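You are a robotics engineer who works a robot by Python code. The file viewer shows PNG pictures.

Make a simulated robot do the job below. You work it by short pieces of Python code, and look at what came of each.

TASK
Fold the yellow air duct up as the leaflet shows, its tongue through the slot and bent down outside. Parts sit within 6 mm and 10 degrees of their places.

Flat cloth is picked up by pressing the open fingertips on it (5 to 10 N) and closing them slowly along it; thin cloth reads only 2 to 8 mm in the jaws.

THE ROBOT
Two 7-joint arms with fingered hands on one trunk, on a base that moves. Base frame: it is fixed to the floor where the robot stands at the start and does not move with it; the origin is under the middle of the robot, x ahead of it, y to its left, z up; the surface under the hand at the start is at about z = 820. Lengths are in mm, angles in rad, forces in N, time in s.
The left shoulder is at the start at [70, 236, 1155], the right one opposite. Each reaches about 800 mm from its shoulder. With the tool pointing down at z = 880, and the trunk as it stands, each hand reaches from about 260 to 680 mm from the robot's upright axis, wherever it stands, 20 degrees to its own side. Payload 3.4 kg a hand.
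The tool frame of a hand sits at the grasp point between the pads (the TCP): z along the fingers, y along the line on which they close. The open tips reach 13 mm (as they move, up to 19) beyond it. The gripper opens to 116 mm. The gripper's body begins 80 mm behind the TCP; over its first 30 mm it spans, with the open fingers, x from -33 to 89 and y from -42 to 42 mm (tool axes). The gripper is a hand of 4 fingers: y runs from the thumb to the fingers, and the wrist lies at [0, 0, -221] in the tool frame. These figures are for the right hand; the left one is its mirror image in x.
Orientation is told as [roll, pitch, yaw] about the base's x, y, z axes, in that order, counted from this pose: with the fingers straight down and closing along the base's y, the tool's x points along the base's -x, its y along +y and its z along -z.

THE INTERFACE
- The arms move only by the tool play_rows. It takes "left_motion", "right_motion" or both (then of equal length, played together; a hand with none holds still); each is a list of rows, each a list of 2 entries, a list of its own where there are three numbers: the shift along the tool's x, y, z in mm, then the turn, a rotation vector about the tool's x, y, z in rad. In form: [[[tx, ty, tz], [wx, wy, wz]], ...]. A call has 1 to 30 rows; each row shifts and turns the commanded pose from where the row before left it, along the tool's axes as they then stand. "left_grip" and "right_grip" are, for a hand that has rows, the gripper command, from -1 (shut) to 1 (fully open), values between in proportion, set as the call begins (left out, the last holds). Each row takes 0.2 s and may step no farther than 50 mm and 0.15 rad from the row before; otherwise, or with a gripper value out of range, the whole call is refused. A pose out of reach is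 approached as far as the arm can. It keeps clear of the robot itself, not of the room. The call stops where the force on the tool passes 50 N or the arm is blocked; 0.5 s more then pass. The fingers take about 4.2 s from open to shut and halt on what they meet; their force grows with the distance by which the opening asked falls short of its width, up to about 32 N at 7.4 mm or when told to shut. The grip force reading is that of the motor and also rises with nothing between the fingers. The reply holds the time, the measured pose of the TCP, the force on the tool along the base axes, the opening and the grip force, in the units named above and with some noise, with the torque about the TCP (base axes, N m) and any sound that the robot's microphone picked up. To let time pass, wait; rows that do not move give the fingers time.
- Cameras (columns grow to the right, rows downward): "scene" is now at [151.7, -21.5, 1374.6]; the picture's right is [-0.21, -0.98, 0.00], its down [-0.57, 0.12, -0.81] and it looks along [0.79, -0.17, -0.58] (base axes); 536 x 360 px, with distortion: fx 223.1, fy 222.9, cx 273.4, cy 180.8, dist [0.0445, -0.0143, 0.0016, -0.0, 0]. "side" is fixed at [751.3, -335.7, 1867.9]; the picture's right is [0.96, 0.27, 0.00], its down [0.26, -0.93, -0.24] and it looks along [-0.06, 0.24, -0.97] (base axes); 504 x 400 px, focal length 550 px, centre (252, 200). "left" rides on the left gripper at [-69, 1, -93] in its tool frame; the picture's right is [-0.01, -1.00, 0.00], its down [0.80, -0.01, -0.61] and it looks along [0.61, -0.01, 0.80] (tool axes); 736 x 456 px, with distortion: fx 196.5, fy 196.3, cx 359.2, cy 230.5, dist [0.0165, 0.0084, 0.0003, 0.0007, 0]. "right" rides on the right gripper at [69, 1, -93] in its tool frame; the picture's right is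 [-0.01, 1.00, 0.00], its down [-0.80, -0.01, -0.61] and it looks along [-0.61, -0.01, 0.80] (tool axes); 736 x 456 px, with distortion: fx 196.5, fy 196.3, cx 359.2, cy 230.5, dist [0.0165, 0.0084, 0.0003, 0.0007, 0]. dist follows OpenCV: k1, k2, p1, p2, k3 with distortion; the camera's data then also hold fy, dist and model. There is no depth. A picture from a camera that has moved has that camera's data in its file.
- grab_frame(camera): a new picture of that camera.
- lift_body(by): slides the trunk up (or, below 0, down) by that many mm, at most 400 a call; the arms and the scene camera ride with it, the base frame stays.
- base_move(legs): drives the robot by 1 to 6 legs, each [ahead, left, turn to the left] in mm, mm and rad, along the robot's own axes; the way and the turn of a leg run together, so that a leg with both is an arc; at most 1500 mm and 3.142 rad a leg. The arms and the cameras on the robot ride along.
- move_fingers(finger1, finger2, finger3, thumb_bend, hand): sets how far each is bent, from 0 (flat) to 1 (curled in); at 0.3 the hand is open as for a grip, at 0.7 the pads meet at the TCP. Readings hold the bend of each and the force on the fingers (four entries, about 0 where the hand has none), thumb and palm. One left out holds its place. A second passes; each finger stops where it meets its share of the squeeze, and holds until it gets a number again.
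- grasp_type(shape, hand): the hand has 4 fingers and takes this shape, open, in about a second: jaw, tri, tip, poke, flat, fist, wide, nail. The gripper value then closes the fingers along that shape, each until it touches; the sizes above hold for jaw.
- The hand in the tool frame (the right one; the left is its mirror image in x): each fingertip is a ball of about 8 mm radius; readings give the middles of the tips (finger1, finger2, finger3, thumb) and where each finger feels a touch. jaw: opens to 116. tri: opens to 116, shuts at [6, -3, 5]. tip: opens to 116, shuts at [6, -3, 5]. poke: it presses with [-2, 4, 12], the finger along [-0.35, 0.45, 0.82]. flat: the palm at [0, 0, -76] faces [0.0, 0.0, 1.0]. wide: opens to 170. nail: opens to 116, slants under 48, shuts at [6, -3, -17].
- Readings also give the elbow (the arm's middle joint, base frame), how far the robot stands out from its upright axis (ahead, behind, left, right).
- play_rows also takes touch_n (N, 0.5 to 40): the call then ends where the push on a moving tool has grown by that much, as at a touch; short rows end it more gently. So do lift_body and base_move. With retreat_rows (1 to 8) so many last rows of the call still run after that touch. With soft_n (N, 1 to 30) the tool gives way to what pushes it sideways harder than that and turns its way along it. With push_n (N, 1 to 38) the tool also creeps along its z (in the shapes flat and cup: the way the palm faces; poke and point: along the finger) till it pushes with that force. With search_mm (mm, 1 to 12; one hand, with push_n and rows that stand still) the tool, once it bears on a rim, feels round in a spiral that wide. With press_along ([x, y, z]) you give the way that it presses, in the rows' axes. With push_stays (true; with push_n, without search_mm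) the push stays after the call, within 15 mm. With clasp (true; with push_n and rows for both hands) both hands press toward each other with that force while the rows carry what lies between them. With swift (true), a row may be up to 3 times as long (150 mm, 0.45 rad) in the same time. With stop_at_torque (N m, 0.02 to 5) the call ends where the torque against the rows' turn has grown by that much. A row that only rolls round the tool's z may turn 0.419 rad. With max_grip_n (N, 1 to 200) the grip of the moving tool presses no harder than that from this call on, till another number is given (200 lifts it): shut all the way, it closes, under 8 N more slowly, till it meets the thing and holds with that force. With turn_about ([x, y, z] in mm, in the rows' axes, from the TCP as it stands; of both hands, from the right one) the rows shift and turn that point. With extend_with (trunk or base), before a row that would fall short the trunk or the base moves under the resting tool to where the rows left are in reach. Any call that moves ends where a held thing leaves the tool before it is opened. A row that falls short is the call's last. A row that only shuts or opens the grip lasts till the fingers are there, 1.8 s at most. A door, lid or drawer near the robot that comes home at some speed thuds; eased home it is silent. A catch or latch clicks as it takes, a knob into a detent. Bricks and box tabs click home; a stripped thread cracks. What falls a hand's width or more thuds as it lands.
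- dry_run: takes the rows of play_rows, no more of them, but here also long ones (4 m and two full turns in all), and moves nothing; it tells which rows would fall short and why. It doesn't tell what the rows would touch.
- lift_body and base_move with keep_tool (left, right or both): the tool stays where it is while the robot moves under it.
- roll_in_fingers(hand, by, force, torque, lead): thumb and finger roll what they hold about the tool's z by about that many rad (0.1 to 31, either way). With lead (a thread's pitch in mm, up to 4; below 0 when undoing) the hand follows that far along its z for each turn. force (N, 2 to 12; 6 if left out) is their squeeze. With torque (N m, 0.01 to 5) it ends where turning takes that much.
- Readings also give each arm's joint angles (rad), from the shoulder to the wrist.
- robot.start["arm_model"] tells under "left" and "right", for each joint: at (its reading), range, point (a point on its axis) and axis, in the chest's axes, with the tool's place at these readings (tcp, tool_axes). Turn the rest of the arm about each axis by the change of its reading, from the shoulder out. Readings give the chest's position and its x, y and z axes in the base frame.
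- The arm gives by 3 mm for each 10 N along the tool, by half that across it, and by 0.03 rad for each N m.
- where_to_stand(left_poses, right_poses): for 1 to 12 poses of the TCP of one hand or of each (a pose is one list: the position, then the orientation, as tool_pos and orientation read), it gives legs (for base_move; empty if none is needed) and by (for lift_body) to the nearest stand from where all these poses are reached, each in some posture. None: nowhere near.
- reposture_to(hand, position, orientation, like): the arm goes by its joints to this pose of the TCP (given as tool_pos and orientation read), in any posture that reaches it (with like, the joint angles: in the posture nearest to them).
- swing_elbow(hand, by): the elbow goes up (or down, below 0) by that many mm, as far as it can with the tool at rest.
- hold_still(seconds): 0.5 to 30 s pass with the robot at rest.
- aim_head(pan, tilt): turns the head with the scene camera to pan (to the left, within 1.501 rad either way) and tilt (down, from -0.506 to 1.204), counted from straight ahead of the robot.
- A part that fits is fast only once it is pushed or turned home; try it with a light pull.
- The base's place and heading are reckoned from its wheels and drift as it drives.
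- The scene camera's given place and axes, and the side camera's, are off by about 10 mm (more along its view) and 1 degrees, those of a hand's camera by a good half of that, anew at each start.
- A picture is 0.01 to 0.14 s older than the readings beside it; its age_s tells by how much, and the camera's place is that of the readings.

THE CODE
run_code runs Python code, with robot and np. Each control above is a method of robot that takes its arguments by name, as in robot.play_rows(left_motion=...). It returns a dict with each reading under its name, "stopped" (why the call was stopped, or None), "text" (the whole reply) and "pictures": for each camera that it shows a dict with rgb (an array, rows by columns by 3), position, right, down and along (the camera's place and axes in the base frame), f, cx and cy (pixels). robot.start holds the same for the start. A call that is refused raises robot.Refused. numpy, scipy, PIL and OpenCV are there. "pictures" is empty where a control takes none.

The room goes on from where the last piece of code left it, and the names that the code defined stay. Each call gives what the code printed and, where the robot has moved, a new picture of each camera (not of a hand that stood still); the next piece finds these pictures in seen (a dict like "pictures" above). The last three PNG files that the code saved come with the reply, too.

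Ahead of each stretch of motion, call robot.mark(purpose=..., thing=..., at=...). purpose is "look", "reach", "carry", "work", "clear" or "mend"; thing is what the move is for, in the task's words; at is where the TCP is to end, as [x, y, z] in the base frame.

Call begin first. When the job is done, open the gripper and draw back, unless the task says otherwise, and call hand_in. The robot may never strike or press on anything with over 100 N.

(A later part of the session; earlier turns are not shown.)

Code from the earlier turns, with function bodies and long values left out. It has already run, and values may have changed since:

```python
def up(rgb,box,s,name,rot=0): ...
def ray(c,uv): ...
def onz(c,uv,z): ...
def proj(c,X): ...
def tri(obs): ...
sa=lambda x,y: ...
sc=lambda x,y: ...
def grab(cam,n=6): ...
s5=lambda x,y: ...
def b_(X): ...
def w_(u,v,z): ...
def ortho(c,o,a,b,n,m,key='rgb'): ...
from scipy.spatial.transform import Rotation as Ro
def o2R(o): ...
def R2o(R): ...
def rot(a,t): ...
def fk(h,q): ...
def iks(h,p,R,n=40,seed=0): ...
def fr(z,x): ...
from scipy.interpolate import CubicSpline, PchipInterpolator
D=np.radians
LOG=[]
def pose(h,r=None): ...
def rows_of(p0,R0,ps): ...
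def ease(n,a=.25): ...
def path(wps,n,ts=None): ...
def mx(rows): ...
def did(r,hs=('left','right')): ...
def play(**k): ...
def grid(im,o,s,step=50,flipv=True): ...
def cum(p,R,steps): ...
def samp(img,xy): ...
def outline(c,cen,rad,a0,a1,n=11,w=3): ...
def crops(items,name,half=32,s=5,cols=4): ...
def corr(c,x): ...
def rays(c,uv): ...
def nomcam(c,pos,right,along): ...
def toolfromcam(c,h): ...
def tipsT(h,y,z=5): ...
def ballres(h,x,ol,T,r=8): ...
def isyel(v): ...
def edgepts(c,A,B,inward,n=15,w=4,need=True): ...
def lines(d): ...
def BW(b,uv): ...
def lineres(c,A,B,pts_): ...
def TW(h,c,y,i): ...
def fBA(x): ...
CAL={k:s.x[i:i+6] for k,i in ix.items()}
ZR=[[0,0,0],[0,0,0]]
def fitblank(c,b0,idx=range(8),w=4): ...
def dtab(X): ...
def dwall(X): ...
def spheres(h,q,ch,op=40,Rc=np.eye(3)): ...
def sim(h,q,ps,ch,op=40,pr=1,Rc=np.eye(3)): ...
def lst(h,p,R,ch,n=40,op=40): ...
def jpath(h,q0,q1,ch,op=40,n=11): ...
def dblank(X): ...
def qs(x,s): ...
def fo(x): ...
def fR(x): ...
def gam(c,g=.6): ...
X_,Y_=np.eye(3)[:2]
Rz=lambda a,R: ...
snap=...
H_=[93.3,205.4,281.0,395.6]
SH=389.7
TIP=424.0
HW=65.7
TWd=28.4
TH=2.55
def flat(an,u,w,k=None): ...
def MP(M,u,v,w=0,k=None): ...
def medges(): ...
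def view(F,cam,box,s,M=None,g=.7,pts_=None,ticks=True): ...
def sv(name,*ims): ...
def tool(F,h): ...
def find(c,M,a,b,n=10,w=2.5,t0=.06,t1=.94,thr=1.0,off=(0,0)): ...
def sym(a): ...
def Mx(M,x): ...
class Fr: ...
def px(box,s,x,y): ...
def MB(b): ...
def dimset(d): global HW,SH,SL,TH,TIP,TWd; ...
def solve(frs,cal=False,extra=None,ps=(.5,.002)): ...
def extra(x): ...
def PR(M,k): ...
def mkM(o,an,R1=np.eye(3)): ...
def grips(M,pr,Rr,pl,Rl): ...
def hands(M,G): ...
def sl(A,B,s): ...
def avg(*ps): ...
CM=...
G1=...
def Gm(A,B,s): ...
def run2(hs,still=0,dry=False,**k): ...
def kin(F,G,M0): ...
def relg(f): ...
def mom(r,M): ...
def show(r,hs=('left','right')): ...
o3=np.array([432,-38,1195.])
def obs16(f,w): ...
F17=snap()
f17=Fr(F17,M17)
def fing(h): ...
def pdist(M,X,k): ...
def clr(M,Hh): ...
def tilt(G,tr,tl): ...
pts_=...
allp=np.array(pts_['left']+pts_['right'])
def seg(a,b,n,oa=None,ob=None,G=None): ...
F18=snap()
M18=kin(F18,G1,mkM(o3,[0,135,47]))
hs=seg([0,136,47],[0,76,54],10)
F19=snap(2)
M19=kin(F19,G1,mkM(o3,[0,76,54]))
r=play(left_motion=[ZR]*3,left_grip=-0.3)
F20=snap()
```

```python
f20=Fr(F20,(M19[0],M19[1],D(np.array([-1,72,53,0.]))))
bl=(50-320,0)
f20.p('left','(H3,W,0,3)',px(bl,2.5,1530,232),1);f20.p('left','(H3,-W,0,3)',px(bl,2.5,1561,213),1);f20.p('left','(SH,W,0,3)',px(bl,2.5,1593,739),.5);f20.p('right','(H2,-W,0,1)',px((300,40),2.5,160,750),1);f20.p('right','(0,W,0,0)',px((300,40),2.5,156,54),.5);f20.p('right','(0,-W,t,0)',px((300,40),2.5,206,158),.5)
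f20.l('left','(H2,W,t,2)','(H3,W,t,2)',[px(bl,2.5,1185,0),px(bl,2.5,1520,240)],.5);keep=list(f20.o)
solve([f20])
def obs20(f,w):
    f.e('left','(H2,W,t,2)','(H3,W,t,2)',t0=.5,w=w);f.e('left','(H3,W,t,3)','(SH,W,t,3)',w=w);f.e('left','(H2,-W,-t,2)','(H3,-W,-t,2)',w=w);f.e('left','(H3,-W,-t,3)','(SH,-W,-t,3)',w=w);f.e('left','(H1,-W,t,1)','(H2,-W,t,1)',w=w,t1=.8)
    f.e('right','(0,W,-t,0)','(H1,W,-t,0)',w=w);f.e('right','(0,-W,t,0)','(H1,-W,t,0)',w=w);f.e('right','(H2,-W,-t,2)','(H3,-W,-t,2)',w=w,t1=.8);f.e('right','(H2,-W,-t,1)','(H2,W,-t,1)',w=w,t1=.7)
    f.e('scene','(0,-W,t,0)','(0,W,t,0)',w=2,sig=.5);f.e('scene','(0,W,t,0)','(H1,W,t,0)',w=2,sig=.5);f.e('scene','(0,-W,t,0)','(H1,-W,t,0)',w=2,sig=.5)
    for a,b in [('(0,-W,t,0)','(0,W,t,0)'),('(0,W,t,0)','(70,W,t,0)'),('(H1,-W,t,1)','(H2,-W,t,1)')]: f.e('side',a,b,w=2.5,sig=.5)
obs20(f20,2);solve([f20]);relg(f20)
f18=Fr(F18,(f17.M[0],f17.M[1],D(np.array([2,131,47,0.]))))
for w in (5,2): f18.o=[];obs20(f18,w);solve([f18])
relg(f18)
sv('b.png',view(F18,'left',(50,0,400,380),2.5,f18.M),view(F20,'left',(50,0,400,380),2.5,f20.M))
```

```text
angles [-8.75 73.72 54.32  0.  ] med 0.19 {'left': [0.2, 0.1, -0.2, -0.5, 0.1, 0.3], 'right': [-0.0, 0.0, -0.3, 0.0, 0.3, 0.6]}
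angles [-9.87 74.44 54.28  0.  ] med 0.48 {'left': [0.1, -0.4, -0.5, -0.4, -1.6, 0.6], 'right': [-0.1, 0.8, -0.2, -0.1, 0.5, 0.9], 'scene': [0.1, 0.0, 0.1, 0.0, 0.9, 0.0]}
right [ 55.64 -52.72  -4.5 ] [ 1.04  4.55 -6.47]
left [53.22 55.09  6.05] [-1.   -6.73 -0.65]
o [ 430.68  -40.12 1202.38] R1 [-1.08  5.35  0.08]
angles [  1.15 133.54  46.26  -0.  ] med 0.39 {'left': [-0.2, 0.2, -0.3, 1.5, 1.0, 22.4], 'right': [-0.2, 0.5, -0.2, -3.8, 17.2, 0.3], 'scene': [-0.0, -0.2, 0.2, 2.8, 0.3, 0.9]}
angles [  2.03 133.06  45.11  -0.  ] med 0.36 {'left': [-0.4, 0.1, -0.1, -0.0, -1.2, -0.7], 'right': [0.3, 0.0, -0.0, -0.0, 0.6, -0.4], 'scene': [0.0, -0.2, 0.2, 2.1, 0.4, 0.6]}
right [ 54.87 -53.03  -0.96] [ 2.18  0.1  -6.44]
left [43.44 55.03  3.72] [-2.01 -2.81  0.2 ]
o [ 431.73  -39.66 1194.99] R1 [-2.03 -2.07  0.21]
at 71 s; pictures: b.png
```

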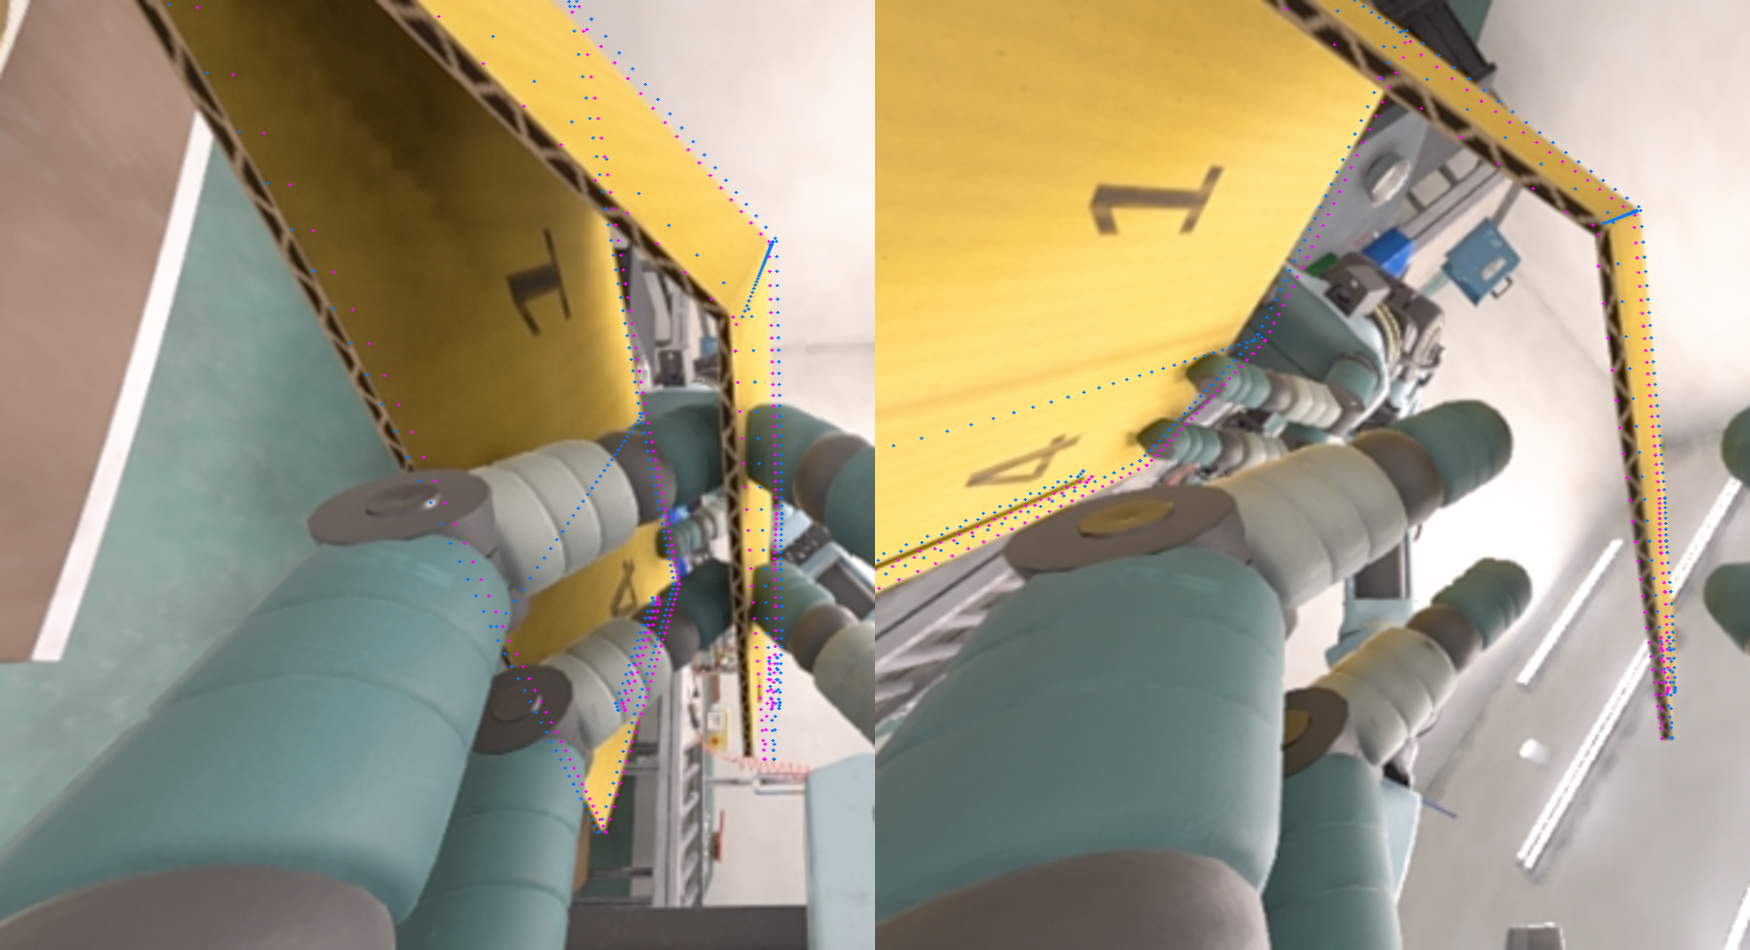

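```python
_res0=Fr.res
def res2(s,M,cams):
    o=[_res0(s,M,cams)]
    for h,(g,sp,sr) in getattr(s,'gp',{}).items():
        p,R=tool(s.F,h);Hh=hands(M,{'left':g,'right':g})[h];o+=[R.T@(Hh[0]-p)/sp,Ro.from_matrix(R.T@Hh[1]).as_rotvec()/np.array(sr)]
    return np.concatenate(o)
Fr.res=res2
GP=lambda G,*hs:{h:(G[h],np.array([1,.4,1]),[.04,.015,.015]) for h in hs}
f20=Fr(F20,(M19[0],M19[1],D(np.array([-2,71,54,0.]))));f20.gp=GP(G1,'right');f20.o=list(keep);solve([f20]);obs20(f20,1.5);solve([f20]);relg(f20)
sv('b.png',view(F20,'right',(300,40,620,400),2.5,f20.M),view(F20,'left',(50,0,400,380),2.5,f20.M))
G2={'right':G1['right'],'left':(np.array([76,58,0.]),fr(-Y_,X_))}
for a in ([0,25,150],[0,25,154],[0,30,154],[0,35,154],[0,20,156],[90,90,90]):
    M=mkM(o3,a);print(a,clr(M,hands(M,G2)),hands(M,G2)['left'][0])
```

```text
angles [-1.48 70.52 54.29 -0.  ] med 0.24 {'left': [0.4, 0.1, -0.5, -0.6, 0.1, 0.6], 'right': [-0.1, -0.1, -0.4, 0.3, 0.5, 0.8]}
angles [-0.99 70.57 54.1  -0.  ] med 0.35 {'left': [0.5, -0.1, -0.9, -0.8, -0.7, -0.2], 'right': [0.1, 0.3, -0.2, -0.0, 1.1, 0.6], 'scene': [-0.0, 0.1, 0.2, -0.2, 0.1, 0.6]}
right [ 56.29 -53.48  -0.33] [ 1.36 -0.33 -6.36]
left [53.03 54.41  6.55] [-0.97 -6.8  -0.72]
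o [ 430.57  -39.54 1195.03] R1 [-1.11  1.37  0.05]
[0, 25, 150] [ 9.52  1.48 36.24] [ 535.56   20.   1233.32]
[0, 25, 154] [ 9.52 -1.85 31.61] [ 535.28   20.   1228.02]
[0, 30, 154] [ 9.52 -1.85 26.31] [ 532.44   20.   1227.2 ]
[0, 35, 154] [ 9.52 -1.85 19.53] [ 529.67   20.   1226.13]
[0, 20, 156] [ 9.52 -3.39 29.3 ] [ 537.96   20.   1225.95]
[90, 90, 90] [7.63 6.35 0.  ] [ 467.3   20.  1270. ]
at 71 s; pictures: b.png
```

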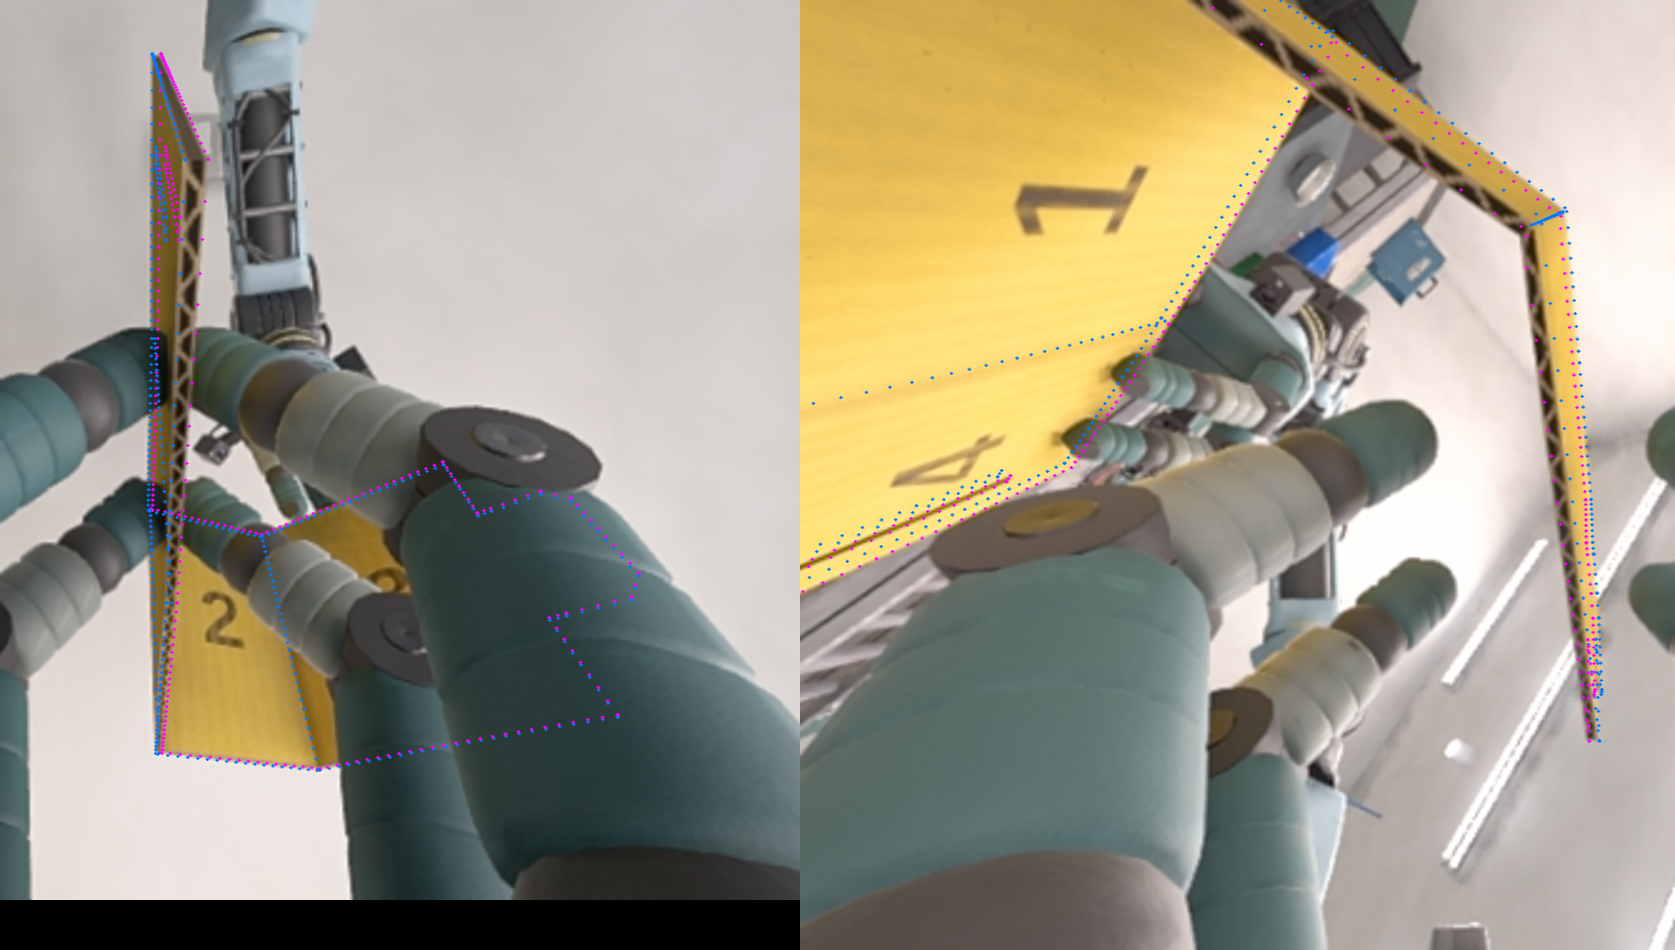

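```python
tg=hands(f20.M,G2)['left'];pl,Rl=avg(tool(F20,'left'),pose('left'))
robot.mark(purpose='reach',thing='yellow air duct, panel 3',at=tg[0].tolist())
r=play(left_motion=rows_of(pl,Rl,path([(pl,Rl),tg],5)),left_grip=-0.75)
r=play(left_motion=[ZR]*3,left_grip=-1,max_grip_n=22)
F21=snap(2);CM['left']=avg(tool(F21,'left'),pose('left'),pose('left',LOG[-2]))
g=grips(f20.M,*CM['right'],*CM['left']);print(g['left'][0]);G2['left']=(g['left'][0]*[1,1,0],G2['left'][1])
ai=PchipInterpolator([0,.5,1],[[-1,70,54],[0,52,102],[0,28,153]]);hs=[];c=[]
x0=hands(mkM(o3,ai(0)),G2)['left'];dp=CM['left'][0]-x0[0];dR=CM['left'][1]@x0[1].T;print(dp)
for s in ease(14):
    M=mkM(o3,ai(s));x=hands(M,G2);c.append(clr(M,x));b=max(0,1-2*s);x['left']=(x['left'][0]+dp*b,sl(np.eye(3),dR,b)@x['left'][1]);hs.append(x)
print(np.min(c,0))
robot.mark(purpose='work',thing='yellow air duct: crease the fold of panel 3 deeper',at=hs[-1]['left'][0].tolist())
r=run2(hs,still=6)
F22=snap();M22=kin(F22,G2,mkM(o3,[0,28,153]));mom(r,M22)
sv('b.png',view(F22,'right',(300,40,620,400),2.5,M22),view(F22,'left',(150,0,500,380),2.5,M22))
```

```text
t 72.2 stopped None chest [3.5, -0.9, 1423.5]
  * left joints allow a turn about the tool's z of [2.793, -4.363]
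l tool_pos=[526.9, 20.9, 1324.3] orientation=[-1.599, 0.992, -0.02] contact_force=[0.3, 0.4, -0.5] torque=[-0.03, -0.02, 0.0] opening=13.4 finger forces=[0.1, 0.0, 0.0, 0.1, 0.1, 0.0] joint angles=[0.869, 0.665, -0.855, 1.489, -0.644, 0.991, -0.401] elbow=[259.1, 390.9, 1288.8]
t 73.6 stopped None chest [3.5, -0.9, 1423.5]
  * left_mean force [0.13, 0.06, 0.28]
  * right_mean force [-0.06, -0.17, -0.32]
  * left joints allow a turn about the tool's z of [2.793, -4.363]
l tool_pos=[526.9, 20.7, 1324.2] orientation=[-1.599, 0.992, -0.02] contact_force=[-0.6, -0.9, 0.6] torque=[0.02, 0.01, -0.01] opening=0.0 finger forces=[20.2, 19.7, 19.6, 0.0, 20.5, 0.0] joint angles=[0.869, 0.665, -0.855, 1.489, -0.644, 0.991, -0.403] elbow=[259.1, 390.9, 1288.8]
[75.84 57.72  0.42]
[-0.12  1.09 -3.86]
[ 9.52 -1.19 31.44]
{'left_motion': array([11.87,  0.1 ]), 'right_motion': array([0.61, 0.02])}
every row is in reach
t 77.7 stopped None chest [3.5, -1.1, 1423.5]
  * left_mean force [-3.98, -2.56, -0.01]
  * right_mean force [3.96, 2.74, 0.24]
  * left joints allow a turn about the tool's z of [1.571, -5.411]
  * right joints allow a turn about the tool's z of [2.094, -4.712]
l tool_pos=[535.0, 18.2, 1227.9] orientation=[-1.577, -0.016, -0.003] contact_force=[-3.0, -2.1, -0.3] torque=[-0.02, 0.12, 0.01] opening=0.0 finger forces=[21.9, 18.7, 20.4, 0.0, 19.7, 0.1] joint angles=[0.681, 0.475, -0.7, 1.257, -0.829, 1.159, -1.562] elbow=[246.0, 347.2, 1240.2]
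r tool_pos=[397.2, -93.1, 1195.4] orientation=[1.57, -0.007, -0.111] contact_force=[3.9, 2.1, 0.6] torque=[-0.06, 0.01, -0.07] opening=0.6 finger forces=[20.4, 21.1, 20.5, 0.0, 20.8, 0.0] joint angles=[0.161, 1.049, -0.649, 1.902, -0.468, 0.862, 1.285] elbow=[115.0, -466.0, 1276.1]
right off [ 1.45 -0.52  0.9 ] [-0.09 -0.39 -0.17]
left off [ 1.31 -1.52 -0.99] [-0.36  0.08 -0.18]
kin [ -3.46  32.85 151.04   0.  ] [ 0.   0.2  0.  -0.4  0.3 -0.  -0.  -0.2 -0.  -0.3 -0.3  0. ]
moments mNm [[-16.0, -22.0], [-72.0, -25.0], [52.0, 131.0]] mean [-19. -49.  91.] F [-3.97 -2.65 -0.12]
at 78 s; pictures: scene, left, side, b.png
```

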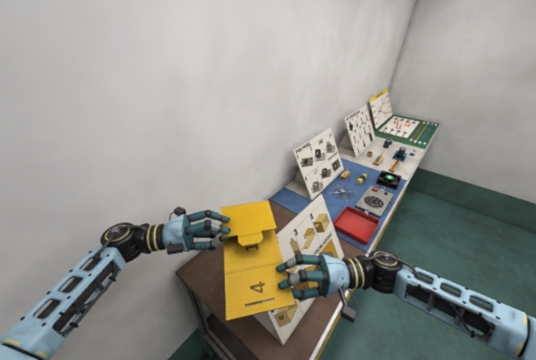

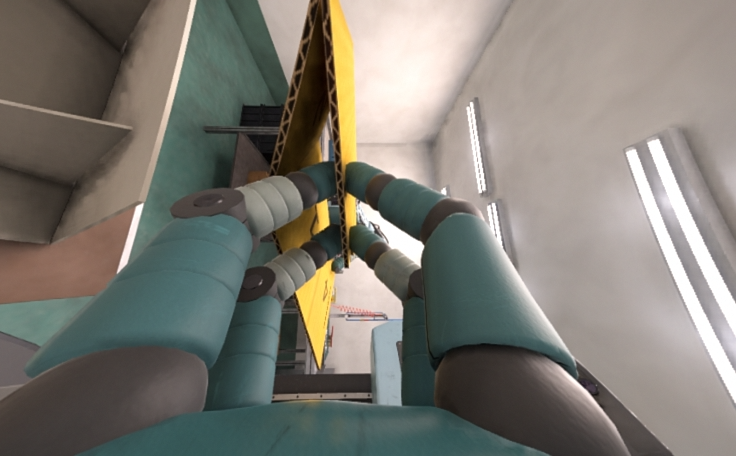

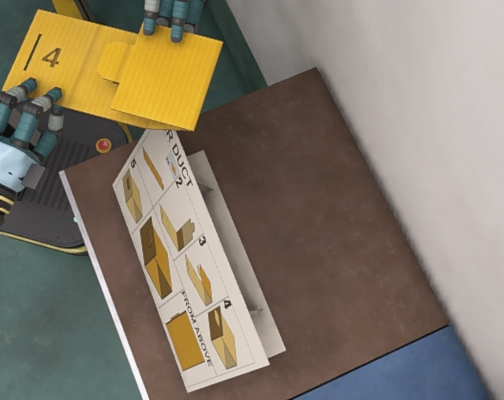

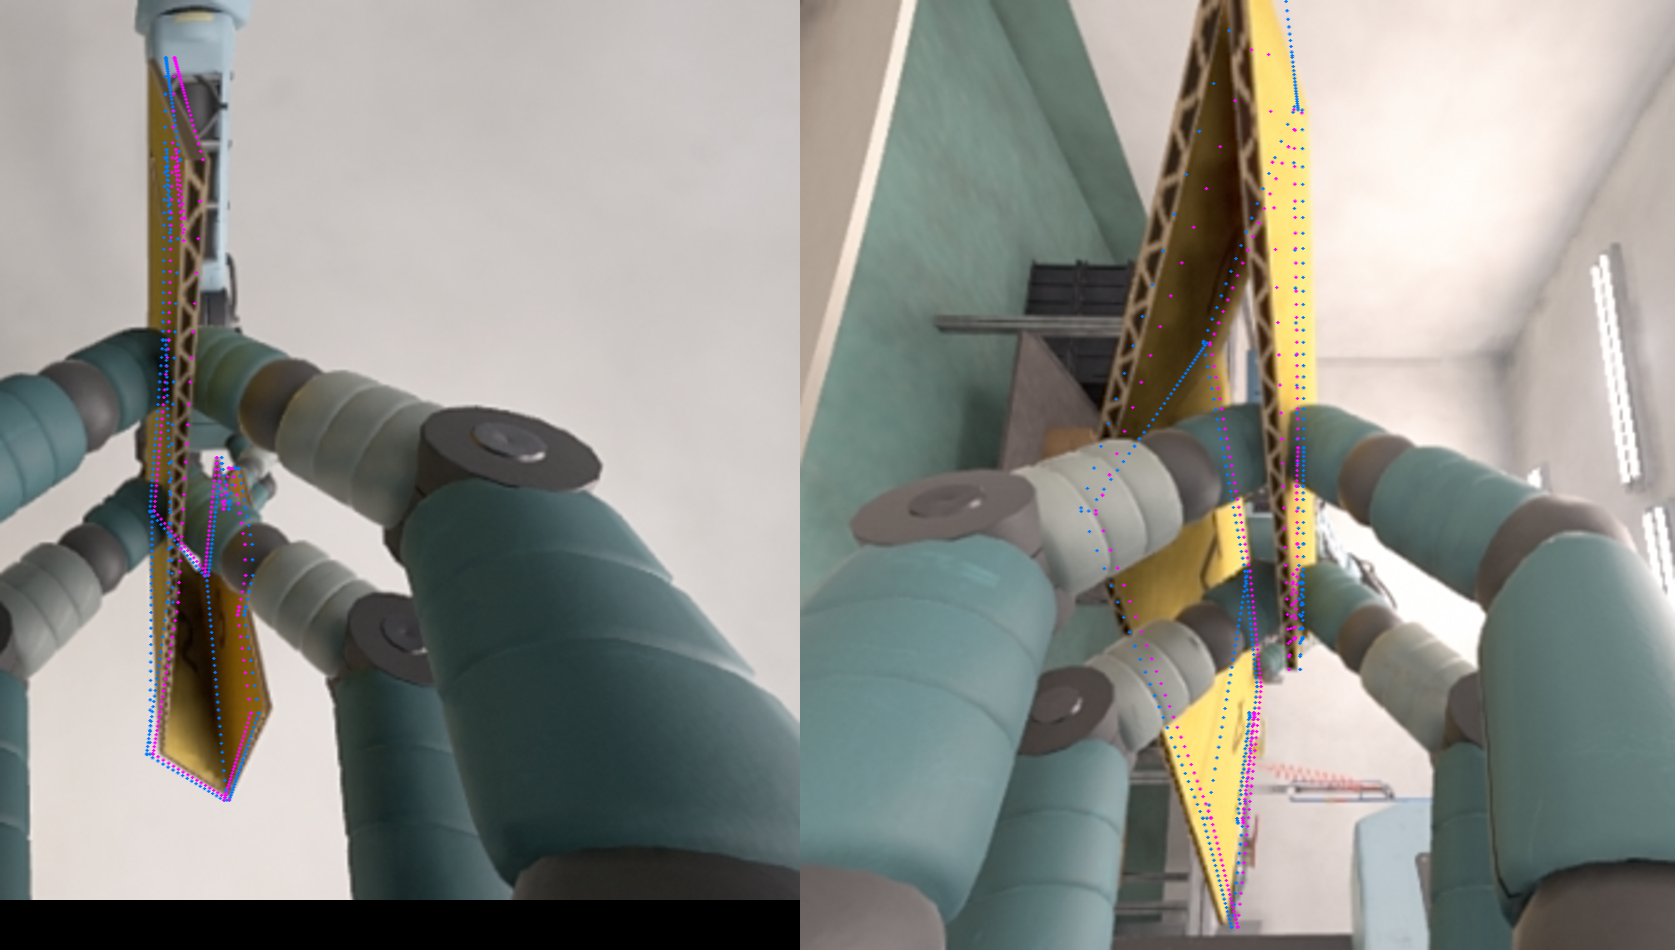

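```python
ai=PchipInterpolator([0,.5,1],[[0,28,153],[0,46,112],[0,61,72]]);o4=np.array([432,-38,1185.])
hs=[hands(mkM(o3+(o4-o3)*s,ai(s)),G2) for s in ease(12)]
robot.mark(purpose='work',thing='yellow air duct: ease the folds back',at=hs[-1]['left'][0].tolist())
r=run2(hs,still=4)
F23=snap(2);M23=kin(F23,G2,mkM(o4,[0,61,72]));mom(r,M23)
robot.mark(purpose='clear',thing='yellow air duct, panel 4',at=CM['right'][0].tolist())
r=play(right_motion=[ZR]*2,right_grip=-0.62)
F24=snap()
sv('b.png',view(F24,'right',(300,40,620,400),2.5,M23),view(F24,'left',(0,0,450,380),2.5,M23))
```

```text
{'left_motion': array([10.01,  0.1 ]), 'right_motion': array([1.11, 0.  ])}
every row is in reach
t 81.0 stopped None chest [3.5, -0.9, 1423.0]
  * left_mean force [0.12, -0.36, 0.02]
  * right_mean force [0.07, 0.36, -0.07]
  * left joints allow a turn about the tool's z of [2.618, -4.538]
  * right joints allow a turn about the tool's z of [2.094, -4.712]
l tool_pos=[529.3, 20.5, 1305.7] orientation=[-1.574, 0.815, 0.0] contact_force=[0.7, 0.1, -0.3] torque=[-0.01, 0.02, -0.01] opening=0.0 finger forces=[20.7, 20.7, 20.0, 0.0, 21.5, 0.0] joint angles=[0.843, 0.641, -0.845, 1.452, -0.674, 1.018, -0.6] elbow=[255.6, 380.3, 1278.5]
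r tool_pos=[395.0, -93.9, 1185.0] orientation=[1.571, -0.005, -0.104] contact_force=[-0.1, 0.7, 0.2] torque=[0.04, 0.02, 0.05] opening=0.7 finger forces=[21.4, 20.3, 20.6, 0.0, 21.3, 0.0] joint angles=[0.154, 1.035, -0.658, 1.878, -0.471, 0.88, 1.264] elbow=[116.9, -462.9, 1271.3]
right off [-0.75 -1.32  0.5 ] [-0.02 -0.29  0.23]
left off [ 1.36  0.78 -0.36] [-0.13 -0.3   0.13]
kin [ 0.2  58.25 74.5   0.  ] [ 0.  -0.1  0.   0.1  0.1  0.  -0.   0.1 -0.   0.1  0.3 -0. ]
moments mNm [[-20.0, 14.0], [-22.0, 34.0], [-21.0, 31.0]] mean [-3.  6.  5.] F [ 0.02 -0.36  0.05]
t 82.6 stopped None chest [3.5, -0.9, 1423.0]
  * left_mean force [0.15, -0.03, 0.1]
  * right_mean force [-0.16, 0.11, -0.07]
  * right joints allow a turn about the tool's z of [2.094, -4.712]
r tool_pos=[395.1, -94.0, 1185.0] orientation=[1.571, -0.005, -0.106] contact_force=[0.2, 0.4, 0.3] torque=[0.01, 0.01, 0.01] opening=24.0 finger forces=[0.0, 0.0, 0.0, 0.1, 0.2, 0.1] joint angles=[0.152, 1.035, -0.656, 1.878, -0.471, 0.876, 1.264] elbow=[116.9, -462.9, 1271.3]
at 83 s; pictures: scene, right, left, side, b.png
```

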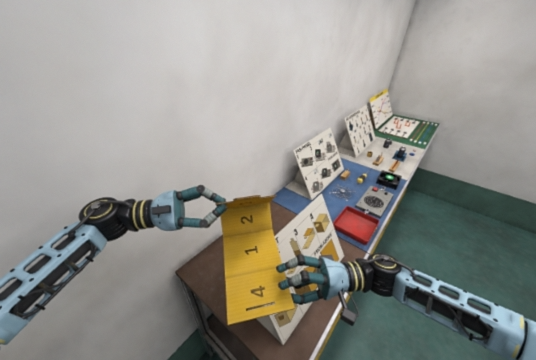

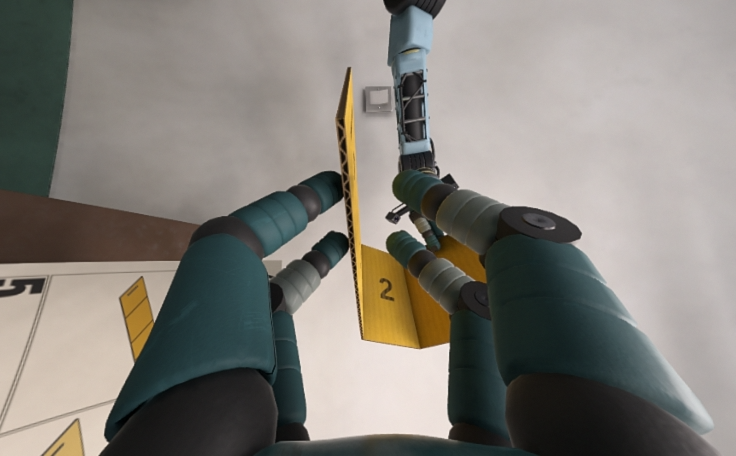

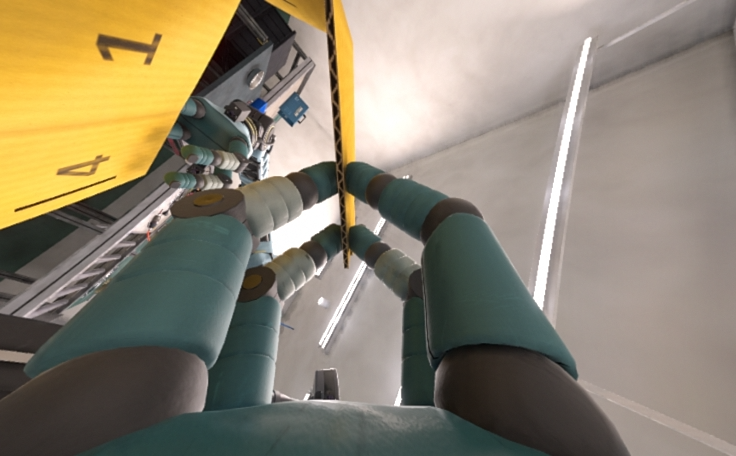

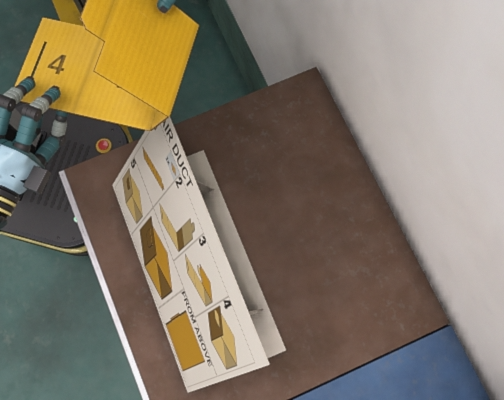

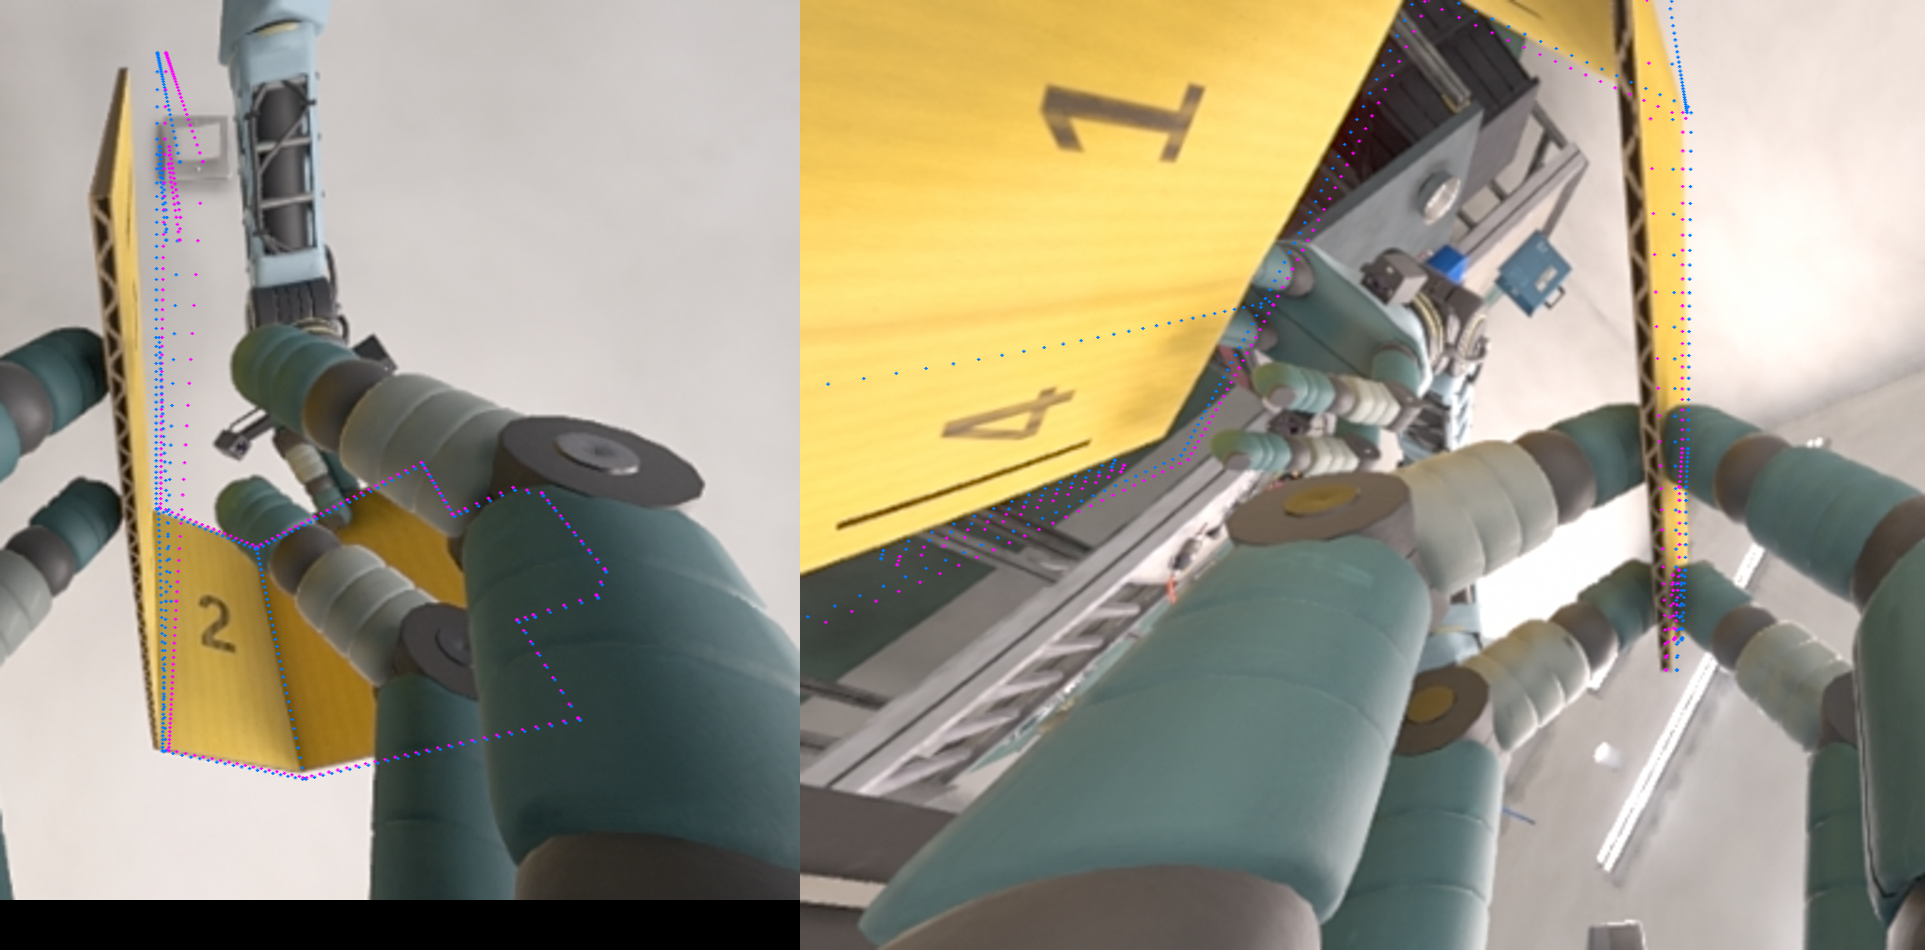

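```python
def Mset(M,an,k=3):
    an=D(np.array(an,float));R=PR(M,k)@rot(Y_,np.sum(an[:k]));u=([0]+H_)[k];a=flat(an,u,0,k);return (MP(M,u,0,0,k)-R@[a[0],0,a[1]],R,an)
f24=Fr(F24,Mset(M23,[-1,55,74,0]));f24.gp=GP(G2,'left');b=(300,40)
f24.p('right','(0,W,0,0)',px(b,2.5,124,68),.5);f24.p('right','(0,-W,0,0)',px(b,2.5,100,197),.5);f24.p('right','(H2,-W,0,1)',px(b,2.5,158,748),1);f24.p('right','(H3,-W,0,2)',px(b,2.5,304,770),1)
f24.p('left','(SH,W,0,3)',px((-320,0),2.5,1666,671),.5);f24.p('left','(0,-W,t,0)',px((-320,0),2.5,1164,436),.7);solve([f24])
def obsL3(f,w=1.5): f.e('left','(H3,W,t,3)','(SH,W,t,3)',w=w,t0=.2,t1=.45);f.e('left','(H3,-W,-t,3)','(SH,-W,-t,3)',w=w,t1=.7);f.e('left','(H3,W,-t,3)','(SH,W,-t,3)',w=w,t0=.2)
obsL3(f24);f24.e('left','(H1,-W,t,1)','(H2,-W,t,1)');f24.e('right','(H1,-W,-t,1)','(H2,-W,-t,1)',t0=.2);solve([f24]);relg(f24)
def fing(h,op=-3.4):
    o=[];yt=op/2+8;yk=37+.27*op;zk=-35-.05*op
    for x in (-19,19):
        for y in (-1,1):
            for t in np.linspace(0,1,10): o.append(([x,y*(yt+(yk-yt)*t),4.5+(zk-4.5)*t],8+2*t))
            for t in np.linspace(0,1,5): o.append(([x,y*(yk+(22-yk)*t),zk+(-82-zk)*t],11.5))
    return np.array([a for a,b in o]),np.array([b for a,b in o])
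def clrR(M,p,R,op):
    X,r_=fing('right',op);X=p+X@R.T;return np.array([(pdist(M,X,k)-r_).min() for k in range(5)])
OP=12
def push(M,a5,roll,vb=-19,rad=19,off=0):
    Mt=(M[0],M[1],np.r_[M[2][:3],D(a5)]);c=MP(Mt,H_[3]+rad,vb,-(8+TH/2+off),4);R3=PR(M,3)@rot(Y_,-D(roll));R=fr(R3[:,1],R3[:,0])
    return (c-R@[-19,OP/2+8,4.7],R),Mt
rollf=lambda a: 15+max(0,a-60)*.6
Mh=Mset(f24.M,[-1,53,73,0])
for a in (0,25,50,75,90,110,130,150,160,170): 
    (p,R),Mt=push(Mh,a,rollf(a));print(a,p,clrR(Mt,p,R,OP))
pr_,Rr0=avg(tool(F24,'right'),pose('right'));tg=push(Mh,0,15,off=5)[0];pre=push(Mh,0,15,vb=-62,off=5)[0]
wp=[(pr_,Rr0),(pr_+[2,-32,2],sl(Rr0,tg[1],.05)),((pr_+tg[0])/2*[1,0,1]+[0,-128,0],sl(Rr0,tg[1],.55)),pre,tg]
psR=path(wp,16,ts=np.array([0,.2,.48,.78,1]));print(mx(rows_of(pr_,Rr0,psR)))
print(np.array([clrR(f24.M,p,R,24 if i<3 else OP).min() for i,(p,R) in enumerate(psR)]))
print(robot.dry_run(right_motion=rows_of(pr_,Rr0,psR+[push(Mh,a,rollf(a))[0] for a in(50,100,160)]))['text'])
```

```text
angles [-1.03 60.22 71.01 -0.  ] med 0.31 {'left': [0.1, 0.2, -0.2, -0.3, -0.8, -0.3], 'right': [0.2, 0.5, -0.2, -1.5, 0.6, 0.7]}
angles [ 0.54 60.42 70.57 -0.  ] med 0.46 {'left': [-0.0, 0.2, -0.3, -0.1, -0.1, -0.4], 'right': [0.4, 0.7, -0.0, -3.4, 2.1, 0.7]}
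right [ 51.93 -54.37   8.23] [ 0.41  1.77 -6.47]
left [75.89 57.59 -0.37] [-0.46  0.53 -0.25]
o [ 435.1   -38.11 1178.41] R1 [-0.44 -2.72  0.22]
0 [ 471.74  -60.33 1351.02] [127.78 117.77 113.25  16.09   0.  ]
25 [ 463.82  -60.4  1346.42] [121.55 114.28 117.9   18.98   0.  ]
50 [ 458.59  -60.48 1338.91] [113.21 107.53 118.79  18.08   0.  ]
75 [ 457.64  -60.58 1326.24] [101.83  93.98 107.28  15.54  -0.  ]
90 [ 459.8   -60.64 1317.29] [96.72 84.8  95.43 13.76 -0.  ]
110 [ 465.61  -60.7  1306.48] [84.31 74.96 78.76 11.   -0.  ]
130 [ 474.28  -60.74 1297.81] [76.8  66.75 62.2   7.74 -0.  ]
150 [ 485.02  -60.74 1292.06] [79.37 57.   47.04  4.15 -0.  ]
160 [ 490.86  -60.73 1290.43] [84.3  54.01 40.36  2.3  -0.  ]
170 [ 496.84  -60.72 1289.68] [91.16 52.36 34.48  0.3  -0.34]
(np.float64(34.81264429280951), np.float64(0.1011241426030879))
[ 2.09  2.01  2.13  5.57  8.22 21.12 45.13 57.47 30.58 13.18 13.24 13.15  8.99  3.46  3.44  3.47]
every row is in reach
right fingertips at the last pose, as now bent (base frame): [[465.0, -58.0, 1298.0], [499.0, -57.0, 1316.0], [517.0, -57.0, 1282.0], [483.0, -58.0, 1264.0]]
at 83 s; pictures: scene, side
```

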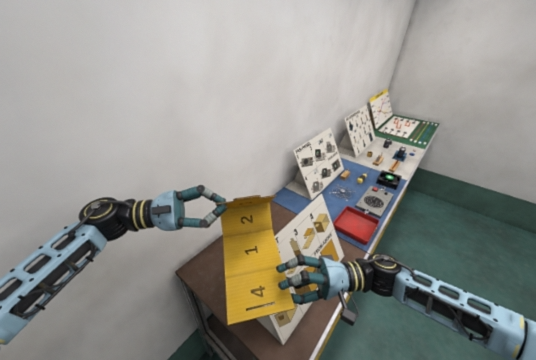

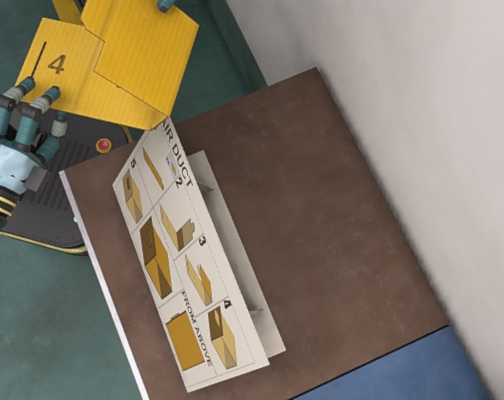

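```python
def push(M,a5,roll,vb=15,rad=20,off=0):
    Mt=(M[0],M[1],np.r_[M[2][:3],D(a5)]);c=MP(Mt,H_[3]+rad,vb,-(8+TH/2+off),4);R3=PR(M,3)@rot(Y_,-D(roll));R=fr(R3[:,1],R3[:,0])
    return (c-R@[-19,OP/2+8,4.7],R),Mt
rollf=lambda a: 12+max(0,a-55)*.62
for a in (0,25,50,75,90,110,130,150,160,170): 
    (p,R),Mt=push(Mh,a,rollf(a));X,r_=fing('right',OP);XL,rL=fing('left');print(a,p,clrR(Mt,p,R,OP),(np.linalg.norm((p+X@R.T)[:,None]-(CM['left'][0]+XL@CM['left'][1].T),axis=2)-r_[:,None]-rL).min().round(1))
tg=push(Mh,0,12,off=4.5)[0];pre=push(Mh,0,12,vb=-58,off=4.5)[0]
wp=[(pr_,Rr0),(pr_+[2,-32,0],sl(Rr0,tg[1],.05)),((pr_+tg[0])/2*[1,0,1]+[0,-126,0],sl(Rr0,tg[1],.55)),pre,tg]
psR=path(wp,18,ts=np.array([0,.19,.44,.7,1]));print(mx(rows_of(pr_,Rr0,psR)))
c=np.array([clrR(f24.M,p,R,24 if i<3 else OP).min() for i,(p,R) in enumerate(psR)]);print(c)
robot.mark(purpose='reach',thing='tongue of the yellow air duct',at=tg[0].tolist())
r=play(right_motion=rows_of(pr_,Rr0,psR),right_grip=2*OP/116-1);CM['right']=tg
F25=snap()
sv('b.png',view(F25,'right',(150,40,620,400),2,Mh),view(F25,'left',(0,0,450,380),2,Mh))
```

```text
0 [ 470.84  -26.32 1352.71] [129.26 120.43 116.11  18.13   0.  ] 35.1
25 [ 462.68  -26.39 1347.75] [122.81 116.61 120.39  19.41   0.  ] 39.1
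50 [ 457.39  -26.47 1339.81] [114.14 109.45 121.06  16.69   0.  ] 37.5
75 [ 456.68  -26.59 1325.33] [101.1   93.44 107.43  14.02  -0.  ] 34.8
90 [ 459.06  -26.65 1316.07] [95.9  83.98 95.09 12.09  0.  ] 32.7
110 [ 465.3   -26.72 1304.95] [82.76 73.98 77.79  9.11 -0.  ] 29.6
130 [ 474.5   -26.75 1296.14] [75.74 64.88 60.74  5.74 -0.  ] 26.5
150 [ 485.81  -26.75 1290.43] [79.55 55.29 45.27  2.11 -0.  ] 23.8
160 [ 491.93  -26.74 1288.9 ] [85.24 52.51 38.54  0.24 -0.  ] 22.7
170 [ 498.17  -26.72 1288.29] [92.85 51.15 32.67 -1.63 -0.37] 21.9
(np.float64(35.84677008461675), np.float64(0.10898168024082557))
[ 2.1   2.1   2.16  3.39  7.54 12.31 32.86 57.3  41.22 15.91 16.75 15.66  9.69  4.44  4.29  4.25  4.28  4.31]
t 86.6 stopped None chest [4.2, -1.2, 1421.1]
  * right joints allow a turn about the tool's z of [1.571, -5.76]
r tool_pos=[473.9, -26.4, 1354.8] orientation=[1.56, 0.607, -0.003] contact_force=[-0.3, 0.4, 0.7] torque=[-0.02, 0.03, -0.01] opening=11.4 finger forces=[0.0, 0.0, 0.0, 0.0, 0.0, 0.0] joint angles=[0.881, 0.867, -0.899, 1.792, -0.578, 0.853, 2.435] elbow=[232.1, -430.9, 1312.0]
at 87 s; pictures: scene, right, side, b.png
```

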